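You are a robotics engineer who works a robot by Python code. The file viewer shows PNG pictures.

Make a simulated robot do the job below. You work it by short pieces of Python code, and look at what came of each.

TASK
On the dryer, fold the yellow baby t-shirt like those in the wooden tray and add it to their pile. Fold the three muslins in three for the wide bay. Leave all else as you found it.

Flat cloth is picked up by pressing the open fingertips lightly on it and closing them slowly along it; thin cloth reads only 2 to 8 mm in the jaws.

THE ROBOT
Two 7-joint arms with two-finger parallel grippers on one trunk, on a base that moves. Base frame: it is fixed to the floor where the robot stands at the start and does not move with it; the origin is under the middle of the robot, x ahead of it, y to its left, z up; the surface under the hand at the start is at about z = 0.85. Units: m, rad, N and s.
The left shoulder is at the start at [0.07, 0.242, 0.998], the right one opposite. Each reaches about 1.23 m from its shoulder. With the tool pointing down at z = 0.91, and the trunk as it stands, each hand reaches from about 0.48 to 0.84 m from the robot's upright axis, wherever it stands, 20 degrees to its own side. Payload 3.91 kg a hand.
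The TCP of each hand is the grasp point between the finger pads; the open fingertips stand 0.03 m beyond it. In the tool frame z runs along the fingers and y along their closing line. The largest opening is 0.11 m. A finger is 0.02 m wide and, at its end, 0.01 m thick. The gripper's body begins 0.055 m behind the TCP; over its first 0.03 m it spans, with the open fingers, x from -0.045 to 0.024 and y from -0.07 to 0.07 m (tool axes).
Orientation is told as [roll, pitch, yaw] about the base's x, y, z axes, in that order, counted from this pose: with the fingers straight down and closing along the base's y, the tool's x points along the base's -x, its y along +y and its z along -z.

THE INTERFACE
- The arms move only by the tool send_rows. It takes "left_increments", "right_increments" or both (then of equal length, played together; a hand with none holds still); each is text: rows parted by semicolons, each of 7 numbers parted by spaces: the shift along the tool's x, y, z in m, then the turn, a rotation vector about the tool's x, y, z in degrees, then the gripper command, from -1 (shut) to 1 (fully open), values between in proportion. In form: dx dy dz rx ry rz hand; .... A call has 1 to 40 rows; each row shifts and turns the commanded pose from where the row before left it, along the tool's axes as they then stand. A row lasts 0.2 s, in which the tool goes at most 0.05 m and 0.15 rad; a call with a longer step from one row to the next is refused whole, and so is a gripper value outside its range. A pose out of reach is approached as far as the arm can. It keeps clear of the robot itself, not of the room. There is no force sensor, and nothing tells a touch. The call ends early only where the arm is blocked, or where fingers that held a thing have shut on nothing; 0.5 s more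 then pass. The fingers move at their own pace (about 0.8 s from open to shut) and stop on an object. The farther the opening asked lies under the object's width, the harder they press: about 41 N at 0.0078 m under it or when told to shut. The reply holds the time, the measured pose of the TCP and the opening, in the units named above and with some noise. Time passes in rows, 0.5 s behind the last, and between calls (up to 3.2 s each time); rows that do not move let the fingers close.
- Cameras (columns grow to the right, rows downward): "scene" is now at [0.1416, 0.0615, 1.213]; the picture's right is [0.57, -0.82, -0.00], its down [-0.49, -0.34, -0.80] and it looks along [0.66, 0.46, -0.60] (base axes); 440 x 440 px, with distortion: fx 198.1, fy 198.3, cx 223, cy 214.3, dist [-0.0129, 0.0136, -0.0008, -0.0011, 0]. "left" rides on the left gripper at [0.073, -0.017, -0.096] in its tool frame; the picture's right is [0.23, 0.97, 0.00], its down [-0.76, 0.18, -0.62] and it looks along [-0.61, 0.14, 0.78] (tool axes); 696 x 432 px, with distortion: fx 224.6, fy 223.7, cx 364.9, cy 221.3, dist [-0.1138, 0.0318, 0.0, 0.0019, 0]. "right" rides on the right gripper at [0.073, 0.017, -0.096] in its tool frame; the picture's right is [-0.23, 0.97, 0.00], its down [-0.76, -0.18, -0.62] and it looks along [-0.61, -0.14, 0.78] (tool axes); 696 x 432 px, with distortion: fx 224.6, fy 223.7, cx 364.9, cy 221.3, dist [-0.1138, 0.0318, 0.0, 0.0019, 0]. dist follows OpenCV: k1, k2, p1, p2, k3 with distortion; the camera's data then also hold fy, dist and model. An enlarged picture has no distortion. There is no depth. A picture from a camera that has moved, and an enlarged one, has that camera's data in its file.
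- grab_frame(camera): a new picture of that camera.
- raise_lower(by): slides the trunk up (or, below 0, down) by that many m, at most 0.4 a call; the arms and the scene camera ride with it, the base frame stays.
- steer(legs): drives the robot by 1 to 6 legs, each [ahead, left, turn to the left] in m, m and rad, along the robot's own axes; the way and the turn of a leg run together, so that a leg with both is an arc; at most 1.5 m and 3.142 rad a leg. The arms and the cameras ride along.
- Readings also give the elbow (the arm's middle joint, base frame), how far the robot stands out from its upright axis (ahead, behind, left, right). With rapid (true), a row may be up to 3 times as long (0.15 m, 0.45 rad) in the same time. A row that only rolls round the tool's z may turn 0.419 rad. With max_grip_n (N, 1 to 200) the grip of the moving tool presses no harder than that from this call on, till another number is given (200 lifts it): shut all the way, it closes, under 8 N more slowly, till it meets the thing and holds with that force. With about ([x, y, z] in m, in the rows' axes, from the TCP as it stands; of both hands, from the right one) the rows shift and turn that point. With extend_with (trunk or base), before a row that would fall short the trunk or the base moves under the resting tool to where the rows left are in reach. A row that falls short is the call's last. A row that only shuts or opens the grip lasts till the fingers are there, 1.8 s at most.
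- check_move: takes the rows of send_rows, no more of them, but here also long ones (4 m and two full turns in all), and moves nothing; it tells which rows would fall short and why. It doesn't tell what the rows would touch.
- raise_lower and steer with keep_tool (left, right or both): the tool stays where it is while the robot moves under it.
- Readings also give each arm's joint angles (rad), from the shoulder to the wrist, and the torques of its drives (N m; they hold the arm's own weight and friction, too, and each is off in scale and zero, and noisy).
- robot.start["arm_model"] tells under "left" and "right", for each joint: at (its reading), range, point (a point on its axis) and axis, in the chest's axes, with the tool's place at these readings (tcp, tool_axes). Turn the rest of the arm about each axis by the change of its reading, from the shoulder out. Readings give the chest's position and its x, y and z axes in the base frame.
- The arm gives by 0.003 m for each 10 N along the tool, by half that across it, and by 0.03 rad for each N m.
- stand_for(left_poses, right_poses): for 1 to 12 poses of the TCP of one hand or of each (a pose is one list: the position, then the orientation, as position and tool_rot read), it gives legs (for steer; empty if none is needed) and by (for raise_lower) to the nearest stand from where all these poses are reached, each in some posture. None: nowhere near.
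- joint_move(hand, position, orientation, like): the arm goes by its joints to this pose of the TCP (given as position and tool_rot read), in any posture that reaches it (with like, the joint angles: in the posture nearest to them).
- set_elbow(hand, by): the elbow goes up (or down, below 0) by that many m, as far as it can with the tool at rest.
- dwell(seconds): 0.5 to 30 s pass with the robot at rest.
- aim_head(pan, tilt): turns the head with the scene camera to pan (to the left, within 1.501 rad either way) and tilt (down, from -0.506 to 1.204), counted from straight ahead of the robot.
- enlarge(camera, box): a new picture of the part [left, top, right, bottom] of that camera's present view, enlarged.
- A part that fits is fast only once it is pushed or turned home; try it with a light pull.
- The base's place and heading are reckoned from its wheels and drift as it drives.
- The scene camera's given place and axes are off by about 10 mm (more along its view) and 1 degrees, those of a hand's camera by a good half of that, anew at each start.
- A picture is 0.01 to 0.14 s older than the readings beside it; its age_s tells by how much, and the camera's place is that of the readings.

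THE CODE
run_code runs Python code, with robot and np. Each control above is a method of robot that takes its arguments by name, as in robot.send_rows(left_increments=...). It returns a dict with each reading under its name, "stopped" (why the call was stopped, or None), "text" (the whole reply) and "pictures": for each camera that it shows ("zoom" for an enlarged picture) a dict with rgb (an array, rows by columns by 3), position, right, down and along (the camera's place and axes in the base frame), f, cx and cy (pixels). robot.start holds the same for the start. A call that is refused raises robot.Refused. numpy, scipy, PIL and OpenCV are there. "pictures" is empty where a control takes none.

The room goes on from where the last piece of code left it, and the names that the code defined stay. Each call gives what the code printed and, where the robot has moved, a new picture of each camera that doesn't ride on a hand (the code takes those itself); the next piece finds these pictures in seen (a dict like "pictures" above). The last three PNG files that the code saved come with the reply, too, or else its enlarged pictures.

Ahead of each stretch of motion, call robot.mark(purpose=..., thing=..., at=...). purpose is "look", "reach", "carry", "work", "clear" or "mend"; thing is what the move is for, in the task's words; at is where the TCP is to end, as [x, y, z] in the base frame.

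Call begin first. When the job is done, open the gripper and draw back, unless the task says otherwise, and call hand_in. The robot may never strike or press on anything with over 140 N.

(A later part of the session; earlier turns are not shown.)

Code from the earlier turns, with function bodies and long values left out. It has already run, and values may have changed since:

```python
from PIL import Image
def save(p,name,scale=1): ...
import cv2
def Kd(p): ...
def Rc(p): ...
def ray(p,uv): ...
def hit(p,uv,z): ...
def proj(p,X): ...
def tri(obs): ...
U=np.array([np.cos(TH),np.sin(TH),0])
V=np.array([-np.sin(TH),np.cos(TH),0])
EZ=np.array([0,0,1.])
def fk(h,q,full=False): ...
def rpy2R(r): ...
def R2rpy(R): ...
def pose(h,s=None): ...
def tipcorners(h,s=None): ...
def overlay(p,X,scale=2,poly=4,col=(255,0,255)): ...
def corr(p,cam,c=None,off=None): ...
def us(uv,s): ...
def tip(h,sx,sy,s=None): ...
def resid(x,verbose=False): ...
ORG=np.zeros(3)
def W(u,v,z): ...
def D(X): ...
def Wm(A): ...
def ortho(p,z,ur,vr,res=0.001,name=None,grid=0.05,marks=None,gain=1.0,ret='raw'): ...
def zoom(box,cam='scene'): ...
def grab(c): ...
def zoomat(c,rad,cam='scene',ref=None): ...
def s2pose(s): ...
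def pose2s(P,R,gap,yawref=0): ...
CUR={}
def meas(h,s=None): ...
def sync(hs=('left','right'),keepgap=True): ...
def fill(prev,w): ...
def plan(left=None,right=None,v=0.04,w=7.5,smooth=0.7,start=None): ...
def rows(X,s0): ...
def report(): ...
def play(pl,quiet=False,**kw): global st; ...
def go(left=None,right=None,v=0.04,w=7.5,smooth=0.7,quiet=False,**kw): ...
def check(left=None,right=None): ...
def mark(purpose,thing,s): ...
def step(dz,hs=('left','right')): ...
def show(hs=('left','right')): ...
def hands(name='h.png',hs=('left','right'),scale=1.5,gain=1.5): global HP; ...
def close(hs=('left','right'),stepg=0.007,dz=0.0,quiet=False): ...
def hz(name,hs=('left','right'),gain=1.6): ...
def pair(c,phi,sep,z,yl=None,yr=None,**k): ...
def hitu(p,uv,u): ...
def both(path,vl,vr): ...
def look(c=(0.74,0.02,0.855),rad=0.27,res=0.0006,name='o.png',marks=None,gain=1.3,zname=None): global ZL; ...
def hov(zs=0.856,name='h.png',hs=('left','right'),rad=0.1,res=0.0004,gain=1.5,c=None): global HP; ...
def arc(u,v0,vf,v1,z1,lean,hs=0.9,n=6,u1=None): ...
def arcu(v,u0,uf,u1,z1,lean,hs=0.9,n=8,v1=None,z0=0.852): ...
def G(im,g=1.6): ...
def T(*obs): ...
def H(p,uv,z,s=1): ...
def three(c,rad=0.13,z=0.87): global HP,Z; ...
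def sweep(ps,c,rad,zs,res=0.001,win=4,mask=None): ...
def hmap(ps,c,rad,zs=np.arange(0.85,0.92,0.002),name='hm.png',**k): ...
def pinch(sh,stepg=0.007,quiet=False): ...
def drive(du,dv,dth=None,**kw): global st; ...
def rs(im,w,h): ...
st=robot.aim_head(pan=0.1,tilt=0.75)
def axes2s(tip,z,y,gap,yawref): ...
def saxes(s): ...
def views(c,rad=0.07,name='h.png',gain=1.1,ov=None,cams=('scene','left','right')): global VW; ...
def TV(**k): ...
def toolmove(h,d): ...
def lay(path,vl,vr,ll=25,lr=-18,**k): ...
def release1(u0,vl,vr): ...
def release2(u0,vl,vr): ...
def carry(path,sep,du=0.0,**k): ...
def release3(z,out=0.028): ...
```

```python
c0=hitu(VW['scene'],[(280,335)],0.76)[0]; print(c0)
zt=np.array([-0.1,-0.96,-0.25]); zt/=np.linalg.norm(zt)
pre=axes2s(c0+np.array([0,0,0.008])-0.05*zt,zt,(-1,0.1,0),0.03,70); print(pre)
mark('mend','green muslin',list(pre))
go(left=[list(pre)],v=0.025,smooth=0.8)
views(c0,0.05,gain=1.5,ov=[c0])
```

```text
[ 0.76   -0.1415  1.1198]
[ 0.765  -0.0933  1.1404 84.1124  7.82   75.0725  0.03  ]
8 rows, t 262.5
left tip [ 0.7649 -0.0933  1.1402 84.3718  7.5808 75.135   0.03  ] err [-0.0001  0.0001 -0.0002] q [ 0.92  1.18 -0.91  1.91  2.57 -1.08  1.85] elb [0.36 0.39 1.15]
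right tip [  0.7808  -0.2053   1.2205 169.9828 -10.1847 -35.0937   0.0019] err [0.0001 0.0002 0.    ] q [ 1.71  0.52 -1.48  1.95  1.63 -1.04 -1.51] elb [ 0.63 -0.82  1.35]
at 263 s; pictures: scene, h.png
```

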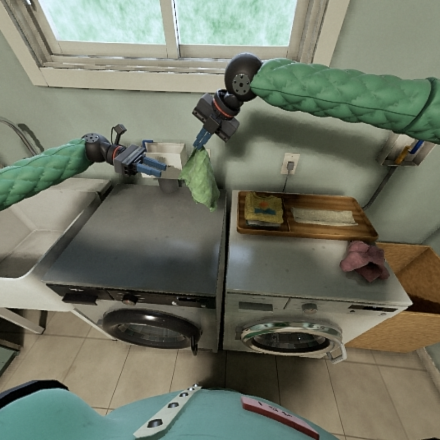

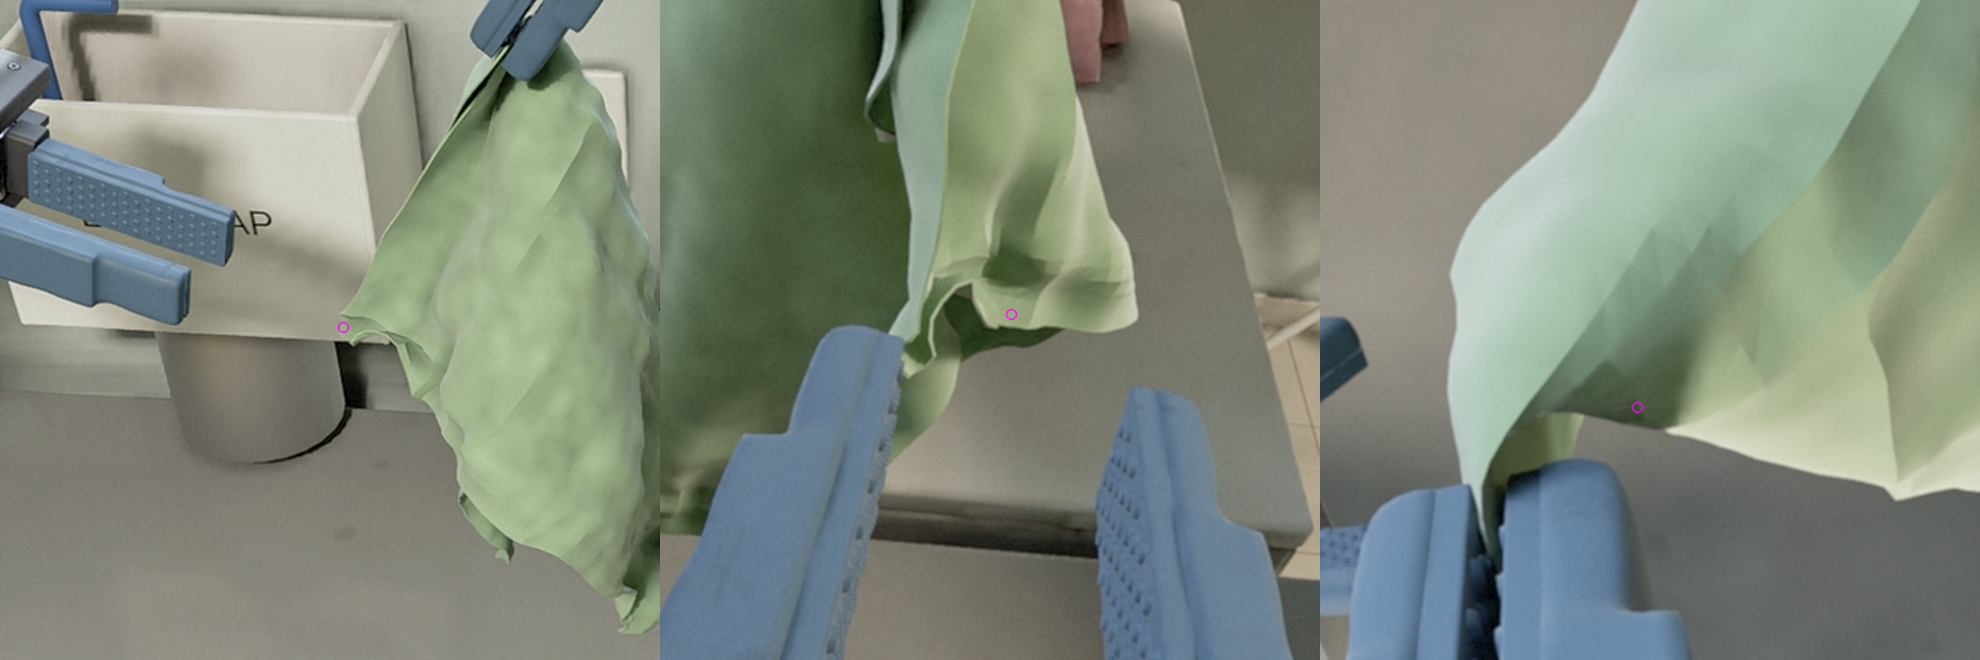

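```python
def epi(uv,cam1,cam2,zs,axis=0):
    v=ray(VW[cam1],uv)[0]; o=VW[cam1]['position']; Ax=[U,V,EZ][axis]
    X=np.array([o+v*(z-(o-ORG)@Ax)/(v@Ax) for z in zs]); return np.c_[D(X),proj(VW[cam2],X)+[{'scene':0,'left':660,'right':1320}[cam2],0]]
for uv in[(340,317),(353,345),(375,255),(398,345),(420,395)]: print(uv,'\n',epi(uv,'scene','left',[0.76,0.77,0.78,0.79]))
a=zoomat([0.777,-0.14,1.115],0.02,'left'); Image.fromarray(cv2.resize(G(a['rgb'],1.4),None,fx=1.6,fy=1.6,interpolation=cv2.INTER_CUBIC)).save('h.png')
```

```text
(340, 317) 
 [[   0.76     -0.1408    1.1238 1015.15    300.1296]
 [   0.77     -0.1372    1.1172  954.6397  333.1115]
 [   0.78     -0.1337    1.1105  894.8515  365.6997]
 [   0.79     -0.1302    1.1038  835.7727  397.9013]]
(353, 345) 
 [[   0.76     -0.1439    1.112  1003.317   336.9011]
 [   0.77     -0.1404    1.1051  946.214   368.3887]
 [   0.78     -0.1369    1.0982  889.8751  399.455 ]
 [   0.79     -0.1334    1.0913  834.285   430.1084]]
(375, 255) 
 [[   0.76     -0.1572    1.1504 1043.2389  115.3087]
 [   0.77     -0.154     1.1442  979.0533  147.9936]
 [   0.78     -0.1507    1.138   915.5275  180.3425]
 [   0.79     -0.1475    1.1318  852.6513  212.3606]]
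(398, 345) 
 [[   0.76     -0.1607    1.1132 1003.6865  275.3011]
 [   0.77     -0.1576    1.1063  949.1914  304.6492]
 [   0.78     -0.1544    1.0994  895.483   333.5737]
 [   0.79     -0.1512    1.0925  842.5444  362.0835]]
(420, 395) 
 [[  0.76    -0.1664   1.0915 985.833  336.6303]
 [  0.77    -0.1633   1.0842 936.2429 363.8725]
 [  0.78    -0.1602   1.0769 887.4711 390.6652]
 [  0.79    -0.1572   1.0696 839.4974 417.0195]]
at 263 s; pictures: h.png
```

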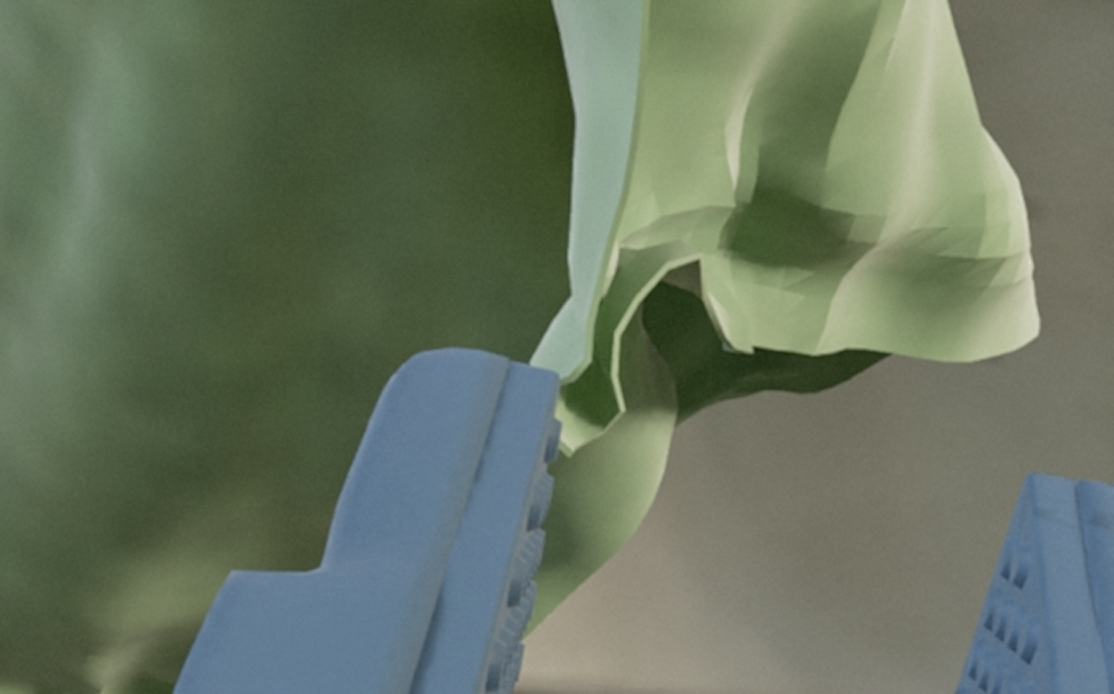

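```python
zt=np.array([-0.08,-0.99,-0.08]); zt/=np.linalg.norm(zt)
g=axes2s(np.array([0.7755,-0.165,1.1235]),zt,(-1,0.08,0),0.018,85); p=g.copy(); p[:3]-=0.04*zt; p[6]=0.022
mark('mend','green muslin',list(g))
go(left=[list(p),list(g)],v=[0.015,0.012],smooth=0.5)
views([0.777,-0.15,1.12],0.035,gain=1.4,cams=('scene','left'))
```

```text
8 rows, t 265.2
left tip [ 0.7754 -0.1649  1.1231 85.2779  7.0094 85.025   0.0178] err [-0.0001  0.0001 -0.0004] q [ 0.77  1.03 -0.8   1.92  2.57 -0.97  1.83] elb [0.39 0.35 1.08]
right tip [  0.7807  -0.2052   1.2205 169.9828 -10.1847 -35.0937   0.0019] err [-0.      0.0002  0.    ] q [ 1.71  0.51 -1.48  1.95  1.63 -1.04 -1.51] elb [ 0.63 -0.82  1.35]
at 265 s; pictures: scene, h.png
```

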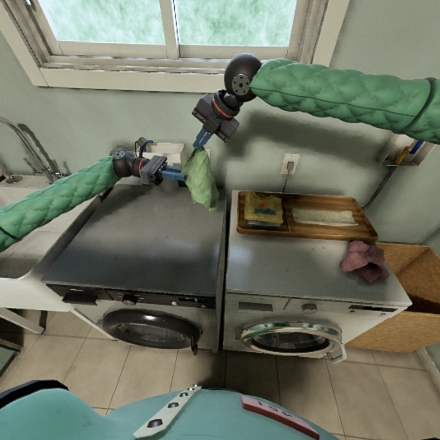

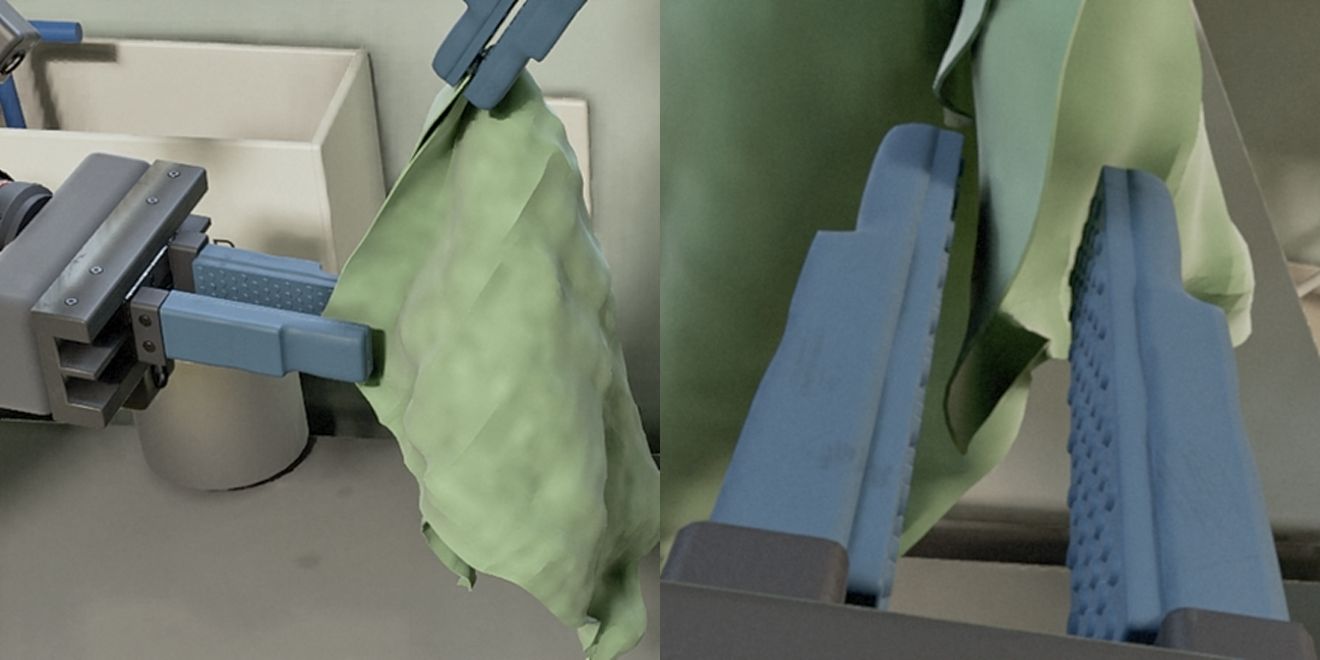

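```python
pinch({'left':(0,0,0)},stepg=0.009)
views([0.777,-0.15,1.12],0.035,gain=1.4,cams=('scene','left'))
```

```text
4 rows, t 266.6
left tip [ 0.7753 -0.165   1.1229 85.4267  6.9439 85.2036  0.0016] err [-0.0002 -0.     -0.0006] q [ 0.77  1.02 -0.8   1.92  2.57 -0.96  1.83] elb [0.39 0.35 1.08]
right tip [  0.7808  -0.2053   1.2204 169.9828 -10.1847 -35.0937   0.0019] err [ 0.0001  0.0002 -0.0001] q [ 1.71  0.51 -1.48  1.95  1.63 -1.04 -1.51] elb [ 0.63 -0.82  1.35]
at 267 s; pictures: scene, h.png
```

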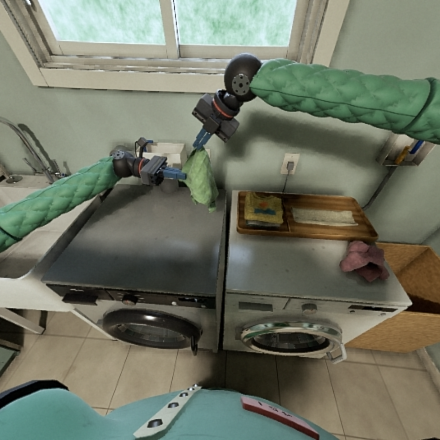

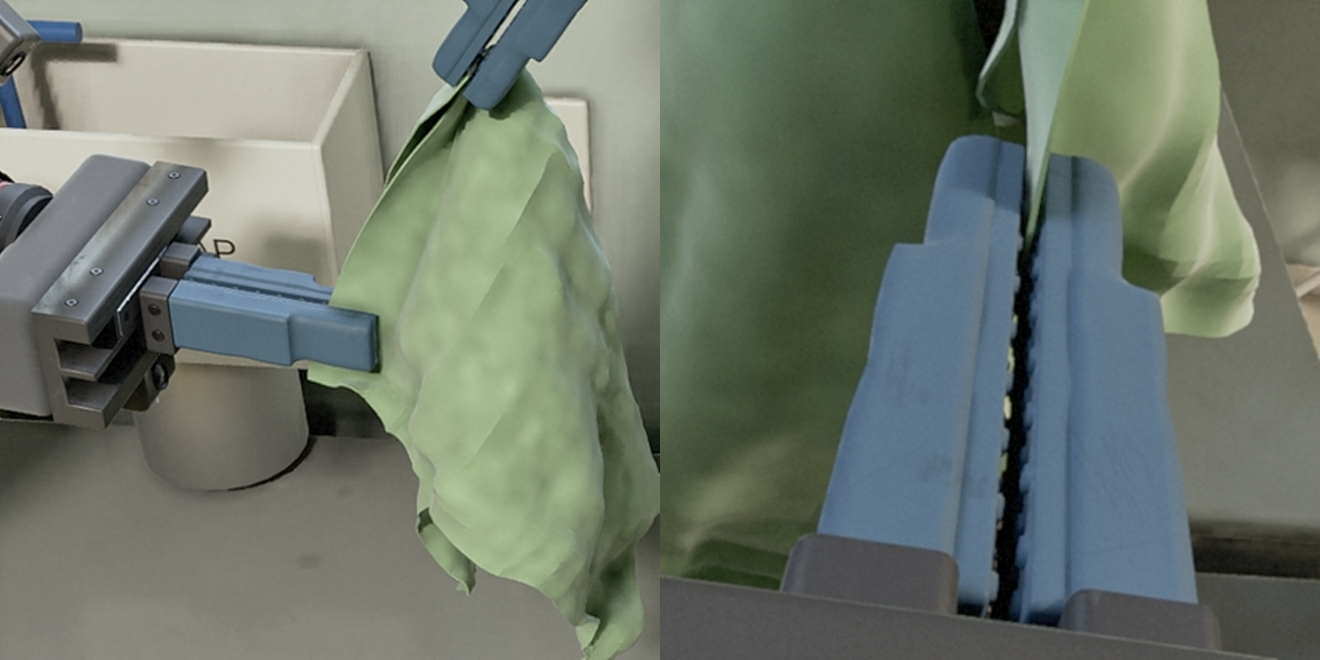

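```python
mark('work','green muslin',[0.78,-0.055,1.29,-45,0,8])
go(left=[[0.777,-0.13,1.165,80,6,72],[0.778,-0.113,1.225,70,5,55]],v=0.025,smooth=0.5,quiet=True)
go(left=[[None]*3,[0.78,-0.09,1.26,45,4,40],[0.78,-0.06,1.285,0,2,20],[0.78,-0.055,1.29,-45,0,8]],
   right=[[None,None,None,None,None,None,0.035],[0.775,-0.245,1.245,160],[0.75,-0.28,1.19,125,-18,-48],[0.72,-0.25,1.08,90,-25,-60]],v=[0.03,0.02,0.035,0.035],smooth=0.6)
```

```text
20 rows, t 274.0
left tip [  0.7797  -0.0557   1.2891 -44.8839   0.0452   8.0155   0.0016] err [-0.0003 -0.0007 -0.0009] q [ 1.64  0.99 -1.18  1.91  1.84 -1.86  0.22] elb [0.48 0.33 1.31]
right tip [  0.7197  -0.2508   1.0805  90.0896 -25.1203 -60.0316   0.0348] err [-0.0003 -0.0008  0.0005] q [ 1.18  0.74 -1.36  2.25  0.87 -0.63  0.08] elb [ 0.54 -0.92  1.12]
at 274 s; pictures: scene
```

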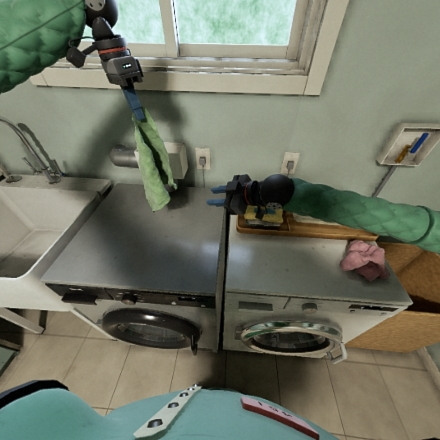

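```python
views([0.78,-0.06,1.07],0.15,gain=1.5)
```

```text
at 275 s; pictures: h.png
```

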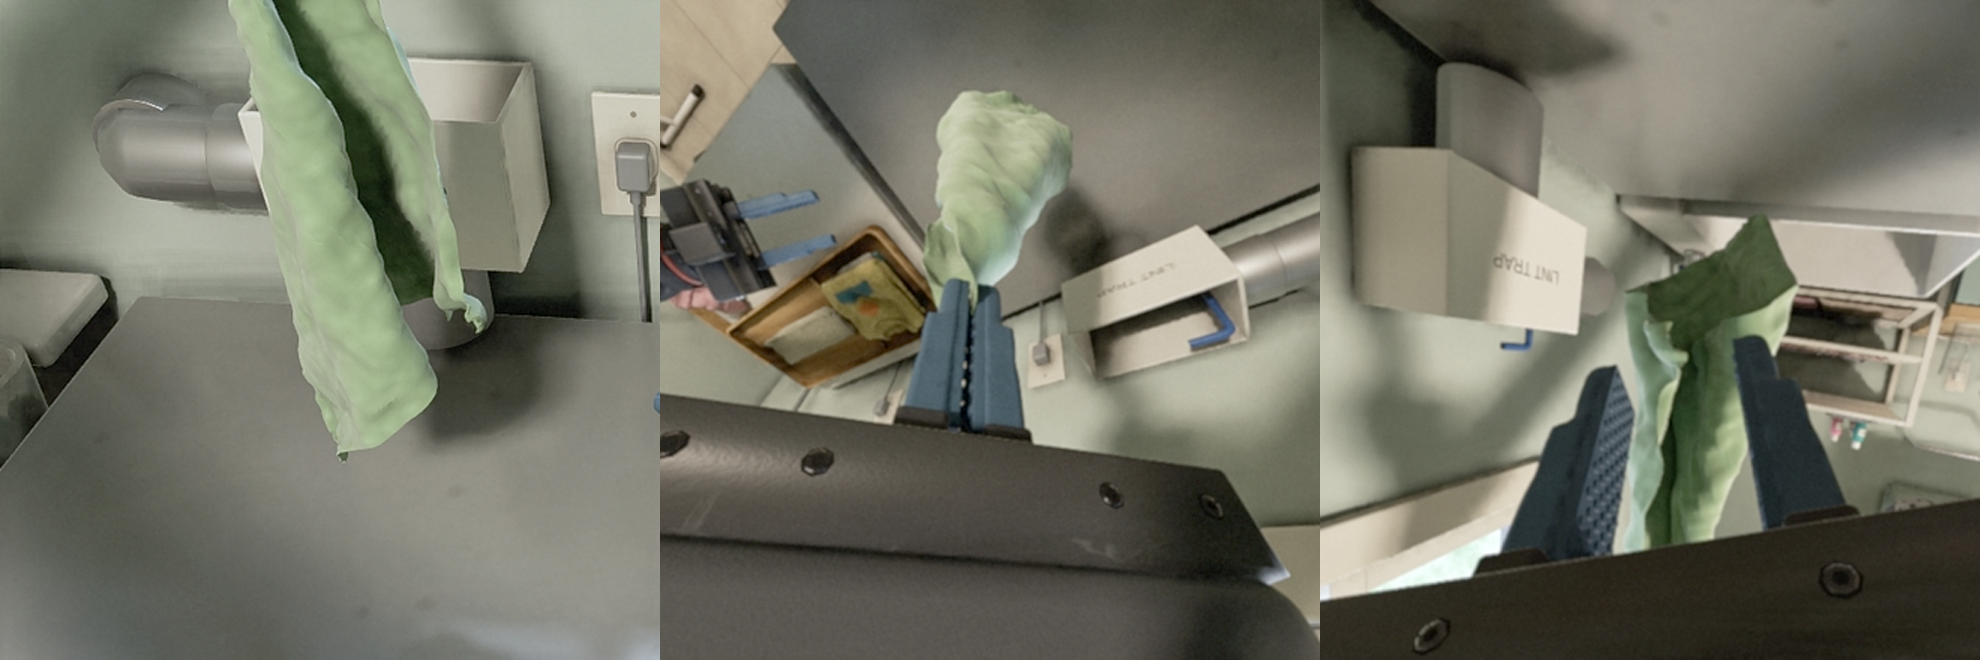

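```python
print(TV(scene=(478,333),right=(1686,360)),TV(scene=(483,312),right=(1665,322)),TV(scene=(343,461),right=(1757,214)))
c0,e=TV(scene=(478,333),right=(1686,360))
views(c0,0.045,gain=1.4,ov=[c0])
```

```text
(array([ 0.7553, -0.1294,  1.0767]), array([0.0043, 0.0043])) (array([ 0.7814, -0.1209,  1.0625]), array([0.0041, 0.0041])) (array([ 0.7526, -0.0212,  0.9646]), array([0.0021, 0.0021]))
at 276 s; pictures: h.png
```

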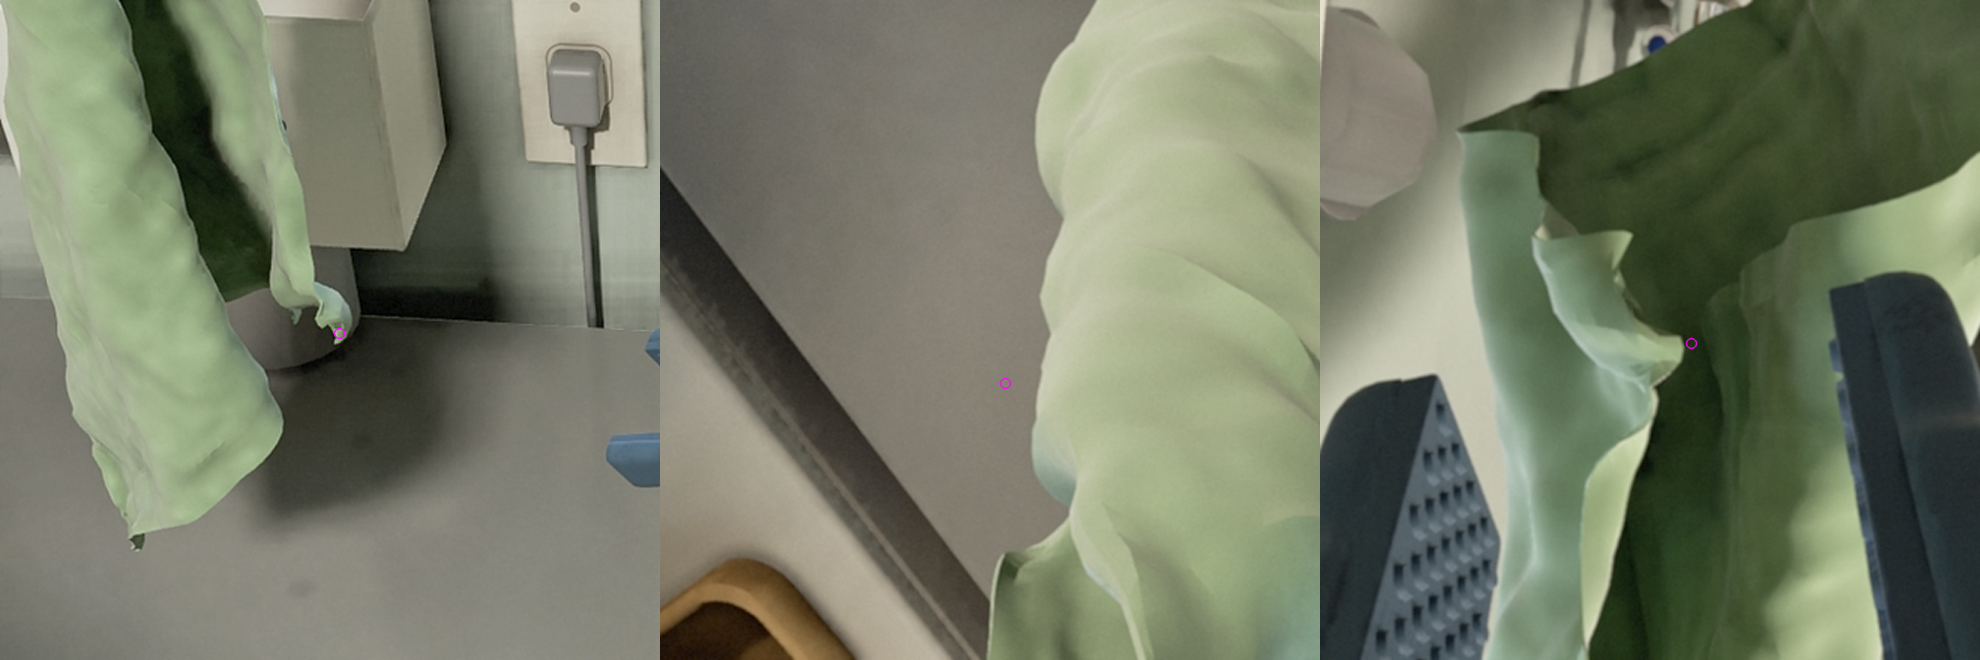

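```python
views([0.775,-0.115,1.075],0.025,gain=1.3,cams=('scene','right'))
def crop2(cams,c,half,name='h.png',size=800):
    global VW
    ims=[]
    for cam in cams:
        p=VW[cam]; m=proj(p,Wm([c]))[0]; dist=np.linalg.norm(Wm(c)-p['position']); r=half/dist*p['f']; s=size/(2*r)
        M=np.array([[s,0,size/2-s*m[0]],[0,s,size/2-s*m[1]]]); im=cv2.warpAffine(p['rgb'],M,(size,size),flags=cv2.INTER_CUBIC)
        q=dict(p); q['rgb']=im; q['f']=p['f']*s; q['cx']=s*p['cx']+M[0,2]; q['cy']=s*p['cy']+M[1,2]; VW[cam]=q; ims.append(im)
    Image.fromarray(np.hstack(ims)).save(name)
crop2(('scene','right'),[0.775,-0.115,1.075],0.04,size=660)
```

```text
at 276 s; pictures: h.png
```

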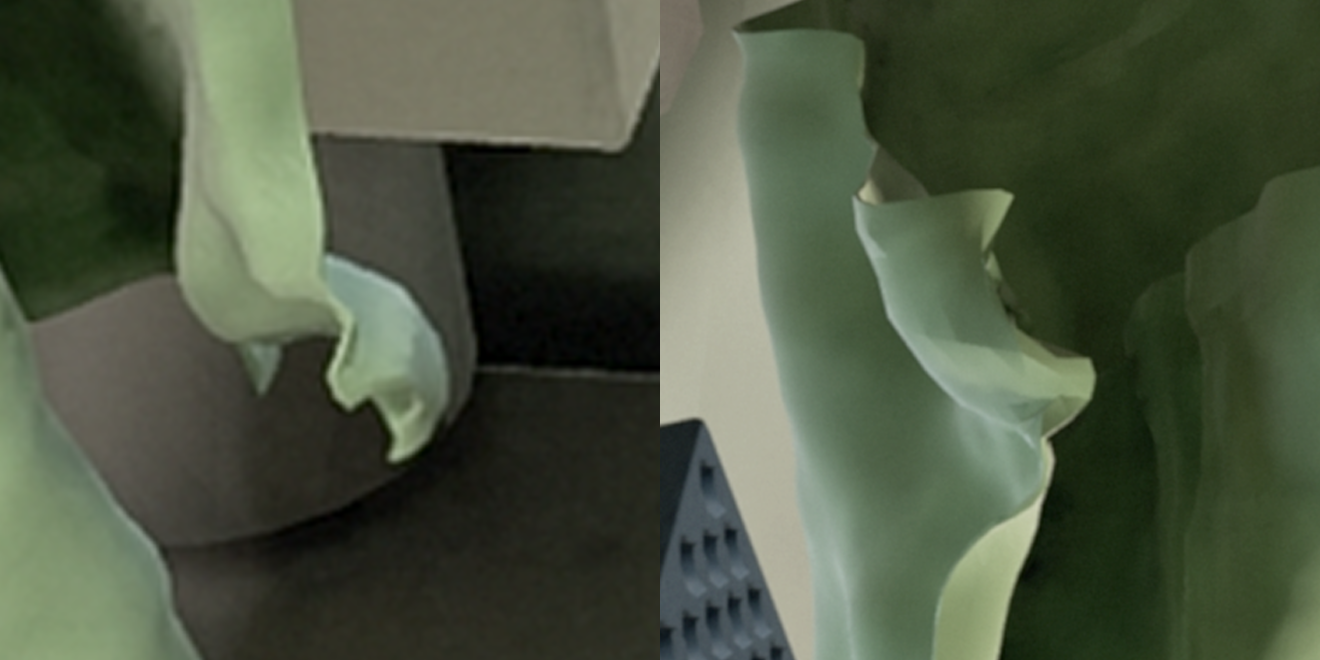

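```python
for n,a_,b_ in[('tip',(393,462),(1007,190)),('kink',(348,410),(1092,375)),('kink2',(325,295),(1050,465)),('edge',(322,220),(975,550)),('edge2',(305,120),(935,640)),('cup',(440,420),(858,205)),('cup2',(435,335),(890,310)),('s1',(262,392),(862,45)),('s1b',(262,392),(875,150))]:
    print(n,TV(scene=a_,right=b_))
for uv in[(322,220),(305,120),(292,0),(262,392),(180,270)]: print(uv,'\n',epi(uv,'scene','right',[0.75,0.765,0.78,0.795]))
```

```text
tip (array([ 0.7727, -0.1206,  1.0587]), array([0.0005, 0.0005]))
kink (array([ 0.7586, -0.1222,  1.0772]), array([0.001, 0.001]))
kink2 (array([ 0.7633, -0.12  ,  1.0887]), array([0.0003, 0.0003]))
edge (array([ 0.7689, -0.1206,  1.098 ]), array([0.0029, 0.0029]))
edge2 (array([ 0.7724, -0.1199,  1.1093]), array([0.0032, 0.0032]))
cup (array([ 0.786 , -0.1244,  1.0601]), array([0.0045, 0.0045]))
cup2 (array([ 0.7816, -0.1261,  1.0728]), array([0.0021, 0.0021]))
s1 (array([ 0.8054, -0.0928,  1.0429]), array([0.0003, 0.0003]))
s1b (array([ 0.7971, -0.0981,  1.0533]), array([0.0037, 0.0037]))
(322, 220) 
 [[   0.75     -0.1264    1.1081 1778.4256  654.1216]
 [   0.765    -0.1206    1.0975 1686.2724  536.1802]
 [   0.78     -0.1147    1.0869 1598.672   424.0656]
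 [   0.795    -0.1088    1.0763 1515.2952  317.3566]]
(305, 120) 
 [[   0.75     -0.1267    1.121  1760.8546  764.2379]
 [   0.765    -0.1209    1.1107 1669.587   647.787 ]
 [   0.78     -0.115     1.1005 1582.8331  537.0952]
 [   0.795    -0.1091    1.0903 1500.2661  431.7457]]
(292, 0) 
 [[   0.75     -0.1279    1.136  1738.5881  891.4046]
 [   0.765    -0.1221    1.1262 1648.0752  776.3317]
 [   0.78     -0.1162    1.1164 1562.0427  666.9549]
 [   0.795    -0.1104    1.1067 1480.1659  562.8616]]
(262, 392) 
 [[   0.75     -0.1156    1.0843 1837.2859  443.5223]
 [   0.765    -0.1094    1.073  1746.8776  327.0498]
 [   0.78     -0.1032    1.0617 1660.9438  216.3416]
 [   0.795    -0.097     1.0504 1579.1602  110.9803]]
(180, 270) 
 [[   0.75     -0.1092    1.1003 1831.282   576.3397]
 [   0.765    -0.1028    1.0895 1744.0053  464.2643]
 [   0.78     -0.0964    1.0786 1661.0632  357.755 ]
 [   0.795    -0.09      1.0678 1582.1404  256.4071]]
at 276 s; pictures: none, as the robot has not moved
```

```python
zt=np.array([0.91,0.41,-0.08]); zt/=np.linalg.norm(zt)
g=axes2s(np.array([0.7835,-0.1175,1.071]),zt,(-0.41,0.91,0),0.02,60); p=g.copy(); p[:3]-=0.052*zt; p[6]=0.022
mid=(CUR['right']+p)/2; mid[0]-=0.012
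print(g); check(right=[list(mid),list(p),list(g)])
mark('reach','green muslin',list(p))
go(right=[list(mid),list(p)],v=[0.025,0.018],smooth=0.7)
views([0.772,-0.12,1.072],0.035,gain=1.3)
```

```text
[  0.7835  -0.1175   1.071   24.2539 -77.8779 -35.0879   0.02  ]
every row is in reach
STOP/OFF: time_s: 279.0
left_position: [0.7408, 0.2472, 1.3183]
left_tool_rot: [-0.099, -0.099, -0.391]
left_finger_gap: 0.0016
left_joint angles: [1.632, 0.988, -1.183, 1.913, 1.833, -1.85, 0.222]
left_joint torques: [37.43, -2.28, 15.54, -1.53, -0.06, -0.04, -0.77]
left_elbow: [0.321, 0.489, 1.313]
right_position: [0.7207, 0.0869, 1.0851]
right_tool_rot: [-0.573, -1.251, 1.597]
right_finger_gap: 0.0248
right_joint angles: [0.855, 0.398, -1.22, 2.278, -0.023, -1.21, 0.806]
right_joint torques: [30.68, -4.65, 14.0, 10.72, -1.18, 0.47, 0.5]
right_elbow: [0.787, -0.504, 0.953]
right joints allow a turn about the tool's z of: [1.92, -5.585]
trunk travel left (down, up): [-0.724, 0.216]
robot x, y, heading: [0.2, -0.2803, 0.374]
stands out: [0.76, 0.27, 0.77, 0.5]
chest position: [0.2101, -0.2763, 1.2785]
chest axes: [[0.9305, 0.3662, -0.0087], [-0.3663, 0.9305, -0.0027], [0.0071, 0.0057, 1.0]]
head pan, tilt: [0.099, 0.752]
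stopped in row 11 (right hand): the arm was blocked; the commanded pose is now the measured one
left tip [  0.7793  -0.0552   1.2886 -44.8839  -0.0359   8.0152   0.0016] err [-0.0007 -0.0002 -0.0014] q [ 1.63  0.99 -1.18  1.91  1.83 -1.85  0.22] elb [0.48 0.33 1.31]
right tip [  0.7238  -0.1752   1.0772  45.2772 -61.1028 -42.9416   0.0248] err [-0.0125 -0.0364  0.002 ] q [ 0.86  0.4  -1.22  2.28 -0.02 -1.21  0.81] elb [ 0.54 -0.76  0.95]
Traceback (most recent call last):
  File "code110", line 7, in <module>
    go(right=[list(mid),list(p)],v=[0.025,0.018],smooth=0.7)
    ~~^^^^^^^^^^^^^^^^^^^^^^^^^^^^^^^^^^^^^^^^^^^^^^^^^^^^^^
  File "code13", line 105, in go
    def go(left=None,right=None,v=0.04,w=7.5,smooth=0.7,quiet=False,**kw): play(plan(left,right,v,w,smooth),quiet,**kw)
                                                                           ~~~~^^^^^^^^^^^^^^^^^^^^^^^^^^^^^^^^^^^^^^^^
  File "code13", line 103, in play
    print('STOP/OFF:',st['text']); report(); sync(list(pl)); raise RuntimeError('stopped')
                                                             ^^^^^^^^^^^^^^^^^^^^^^^^^^^^^
RuntimeError: stopped
at 279 s; pictures: scene
```

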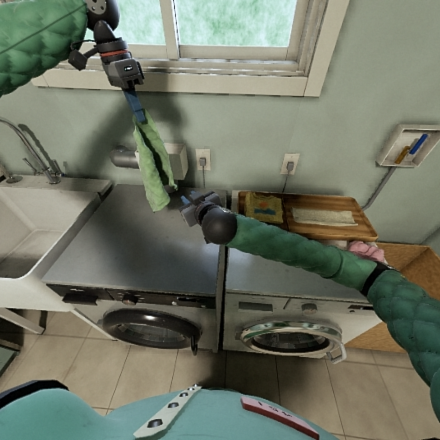

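```python
mark('mend','green muslin',list(CUR['right']))
st=robot.set_elbow(hand='right',by=0.25); sync(['right']); CUR['right'][6]=0.022; print(st['stopped']); report()
S=grab('scene'); save(S,'s.png',2.2)
Zt=zoomat([0.78,-0.66,0.87],0.26); ortho(Zt,0.877,(0.48,1.1),(-0.98,-0.28),0.0007,'o1.png',gain=1.3)
```

```text
None
left tip [  0.7799  -0.0556   1.2886 -44.881    0.0046   7.9749   0.0016] err [-0.0001 -0.0006 -0.0014] q [ 1.63  0.99 -1.18  1.91  1.83 -1.85  0.22] elb [0.48 0.33 1.31]
right tip [  0.7243  -0.1758   1.077   45.134  -61.1702 -42.8102   0.0248] err [0. 0. 0.] q [ 1.43  0.44 -1.76  2.28 -0.02 -1.22  1.4 ] elb [ 0.64 -0.79  1.2 ]
at 281 s; pictures: scene, s.png, o1.png
```

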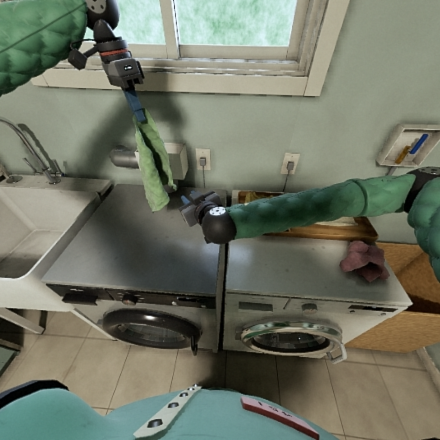

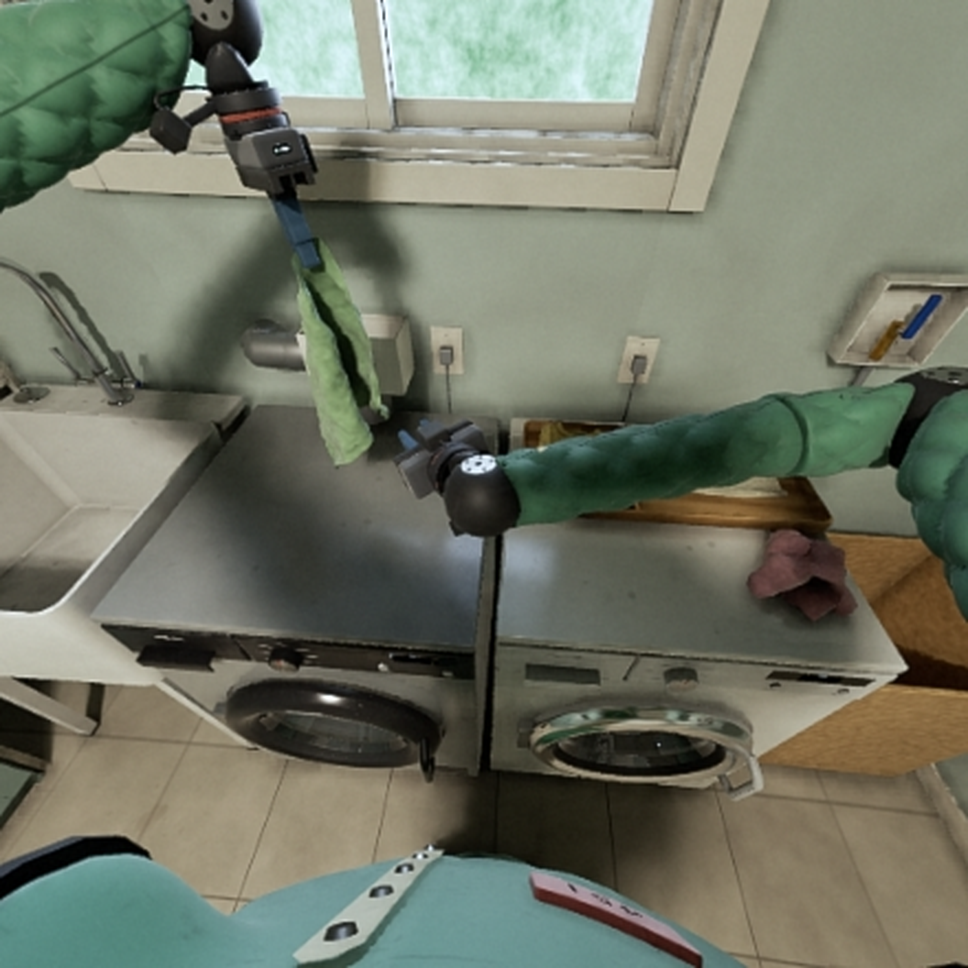

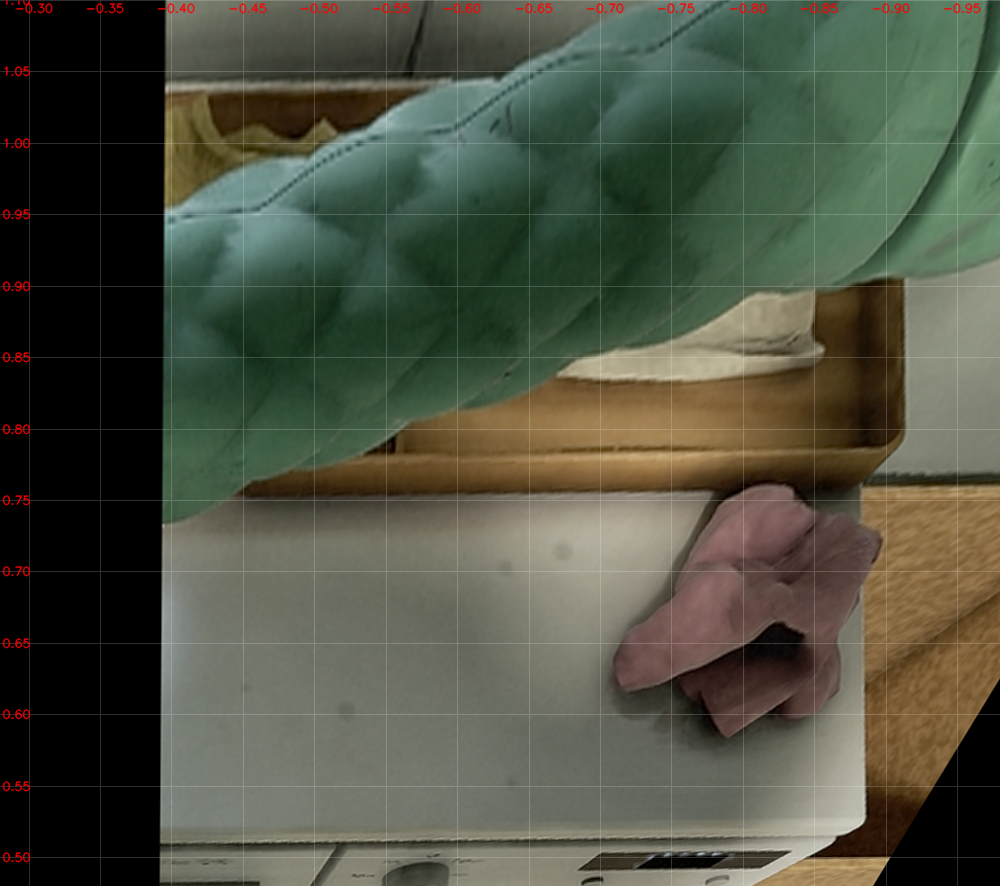

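```python
report()
print(g,p)
views((0.775,-0.10,1.08),0.09)
```

```text
left tip [  0.7799  -0.0556   1.2886 -44.881    0.0046   7.9749   0.0016] err [-0.0001 -0.0006 -0.0014] q [ 1.63  0.99 -1.18  1.91  1.83 -1.85  0.22] elb [0.48 0.33 1.31]
right tip [  0.7243  -0.1758   1.077   45.134  -61.1702 -42.8102   0.0248] err [0. 0. 0.] q [ 1.43  0.44 -1.76  2.28 -0.02 -1.22  1.4 ] elb [ 0.64 -0.79  1.2 ]
[  0.7835  -0.1175   1.071   24.2539 -77.8779 -35.0879   0.02  ] [  0.7362  -0.1388   1.0752  24.2539 -77.8779 -35.0879   0.022 ]
at 281 s; pictures: h.png
```

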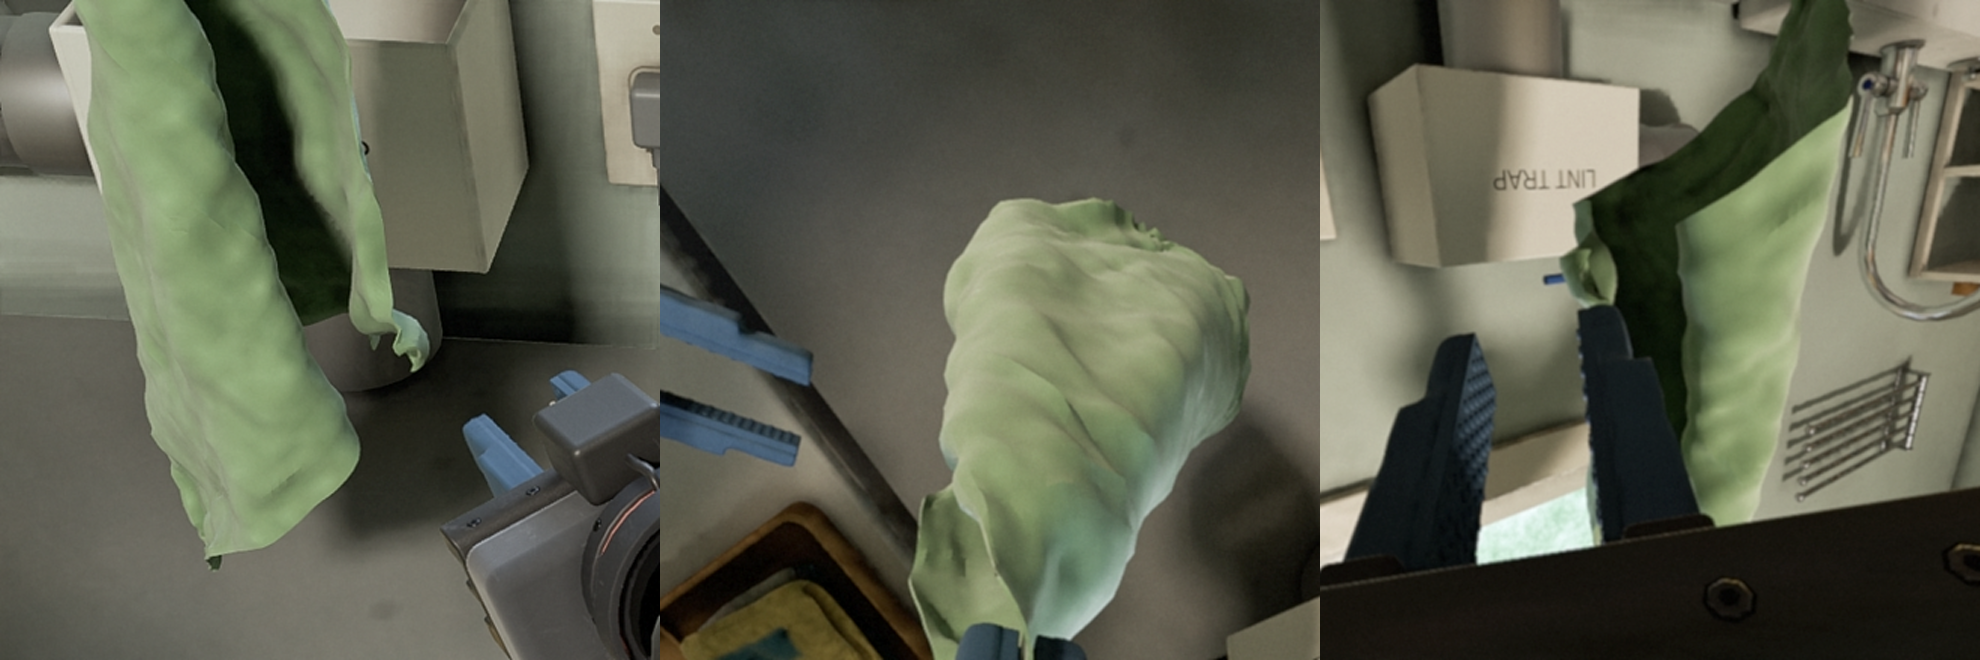

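```python
mark('reach','green muslin corner',g)
p[6]=0.026
go(right=[p],v=0.03,w=7)
report()
views((0.775,-0.115,1.075),0.06,ov=[(0.773,-0.1206,1.0587),(0.7586,-0.122,1.077),(0.773,-0.118,1.10),(0.785,-0.125,1.065),(0.797,-0.098,1.053),tuple(g[:3])])
```

```text
6 rows, t 283.2
left tip [  0.7796  -0.0554   1.2884 -44.881    0.0046   7.9749   0.0016] err [-0.0004 -0.0004 -0.0016] q [ 1.63  0.99 -1.18  1.92  1.83 -1.85  0.22] elb [0.48 0.33 1.31]
right tip [  0.7358  -0.139    1.075   24.0945 -77.7397 -35.1563   0.0259] err [-0.0005 -0.0002 -0.0002] q [ 1.27  0.31 -1.7   2.18 -0.29 -1.46  1.58] elb [ 0.65 -0.72  1.12]
left tip [  0.7796  -0.0554   1.2884 -44.881    0.0046   7.9749   0.0016] err [-0.0004 -0.0004 -0.0016] q [ 1.63  0.99 -1.18  1.92  1.83 -1.85  0.22] elb [0.48 0.33 1.31]
right tip [  0.7358  -0.139    1.075   24.0945 -77.7397 -35.1563   0.0259] err [-0.0005 -0.0002 -0.0002] q [ 1.27  0.31 -1.7   2.18 -0.29 -1.46  1.58] elb [ 0.65 -0.72  1.12]
at 283 s; pictures: scene, h.png
```

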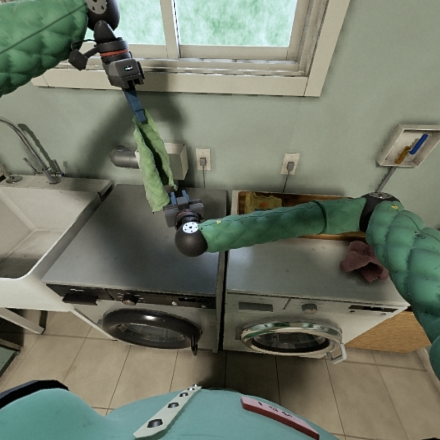

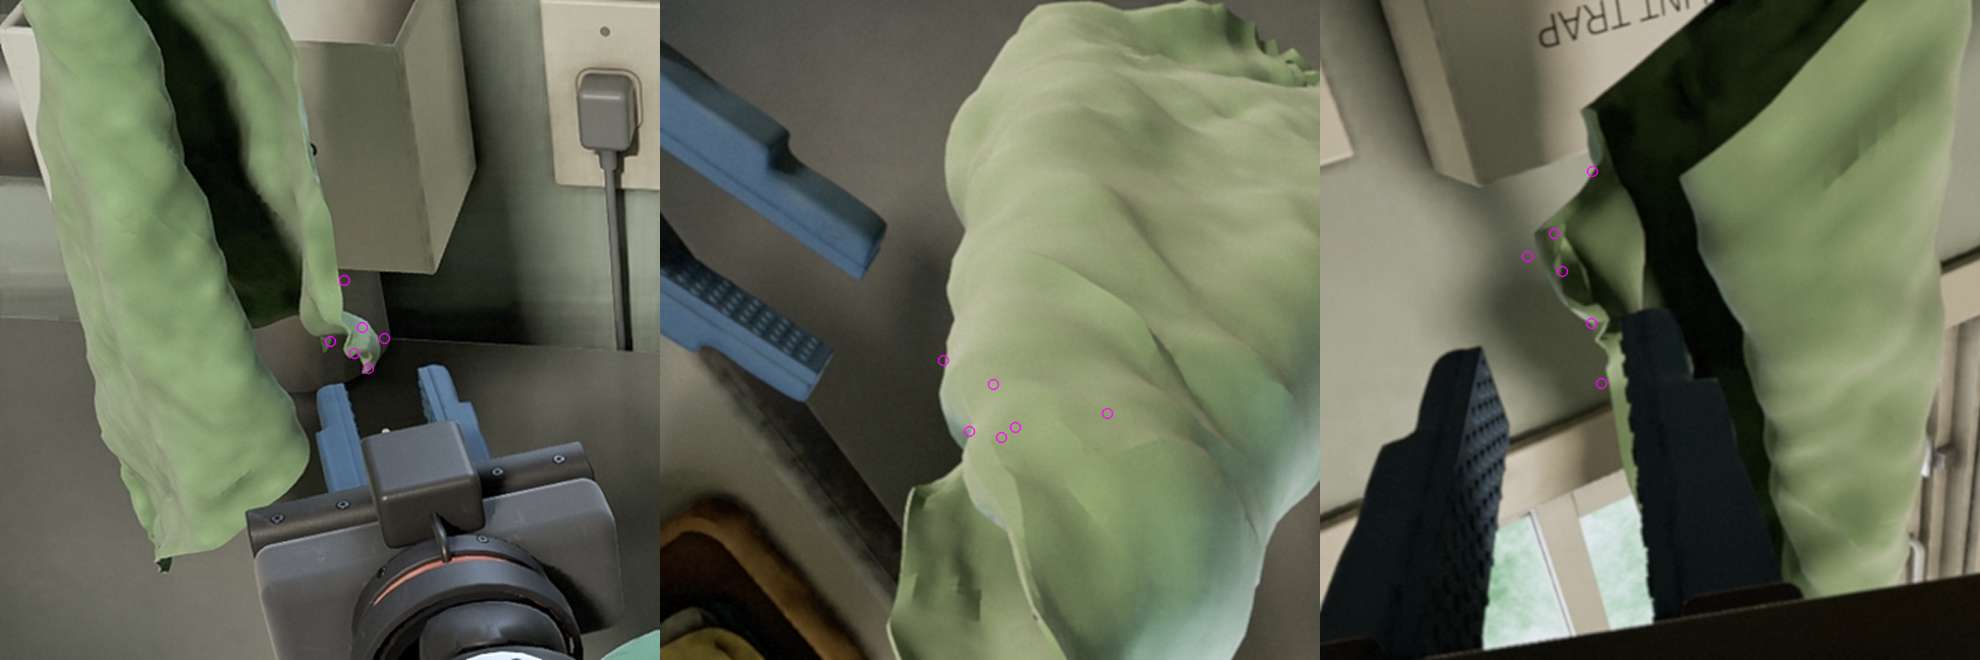

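```python
def fing(s,gap):
    A=saxes(s); o=[]
    for sy in(-1,1):
        for sx in(-1,1):
            for dz in (0,-0.02):
                o.append(np.array(s[:3])+A[0]*0.01*sx+A[1]*gap/2*sy+A[2]*dz)
    return o
print(saxes(g))
views((0.775,-0.115,1.075),0.045,gain=1.3,ov=fing(g,0.026),cams=('scene','right'))
```

```text
[[-0.0728 -0.0328 -0.9968]
 [-0.4108  0.9117  0.    ]
 [ 0.9088  0.4095 -0.0799]]
at 283 s; pictures: h.png
```

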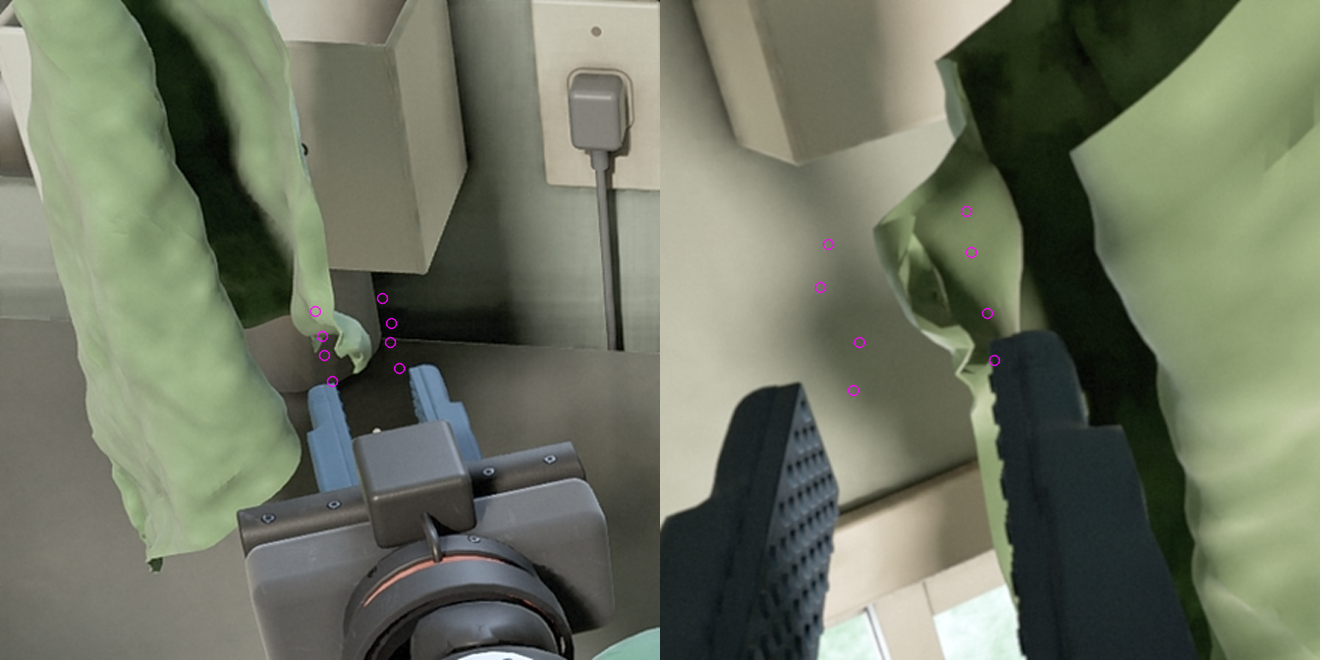

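```python
g[6]=0.026
go(right=[g],v=0.02,w=7)
report()
views((0.775,-0.115,1.075),0.045,gain=1.3)
```

```text
5 rows, t 284.5
left tip [  0.7796  -0.0555   1.2885 -44.881    0.0046   7.9749   0.0016] err [-0.0004 -0.0005 -0.0015] q [ 1.63  0.99 -1.18  1.92  1.83 -1.85  0.22] elb [0.48 0.33 1.31]
right tip [  0.7835  -0.1176   1.0717  24.1035 -77.7395 -35.1556   0.0259] err [ 0.     -0.0001  0.0007] q [ 1.28  0.29 -1.69  2.07 -0.27 -1.37  1.6 ] elb [ 0.65 -0.71  1.13]
left tip [  0.7796  -0.0555   1.2885 -44.881    0.0046   7.9749   0.0016] err [-0.0004 -0.0005 -0.0015] q [ 1.63  0.99 -1.18  1.92  1.83 -1.85  0.22] elb [0.48 0.33 1.31]
right tip [  0.7835  -0.1176   1.0717  24.1035 -77.7395 -35.1556   0.0259] err [ 0.     -0.0001  0.0007] q [ 1.28  0.29 -1.69  2.07 -0.27 -1.37  1.6 ] elb [ 0.65 -0.71  1.13]
at 285 s; pictures: scene, h.png
```

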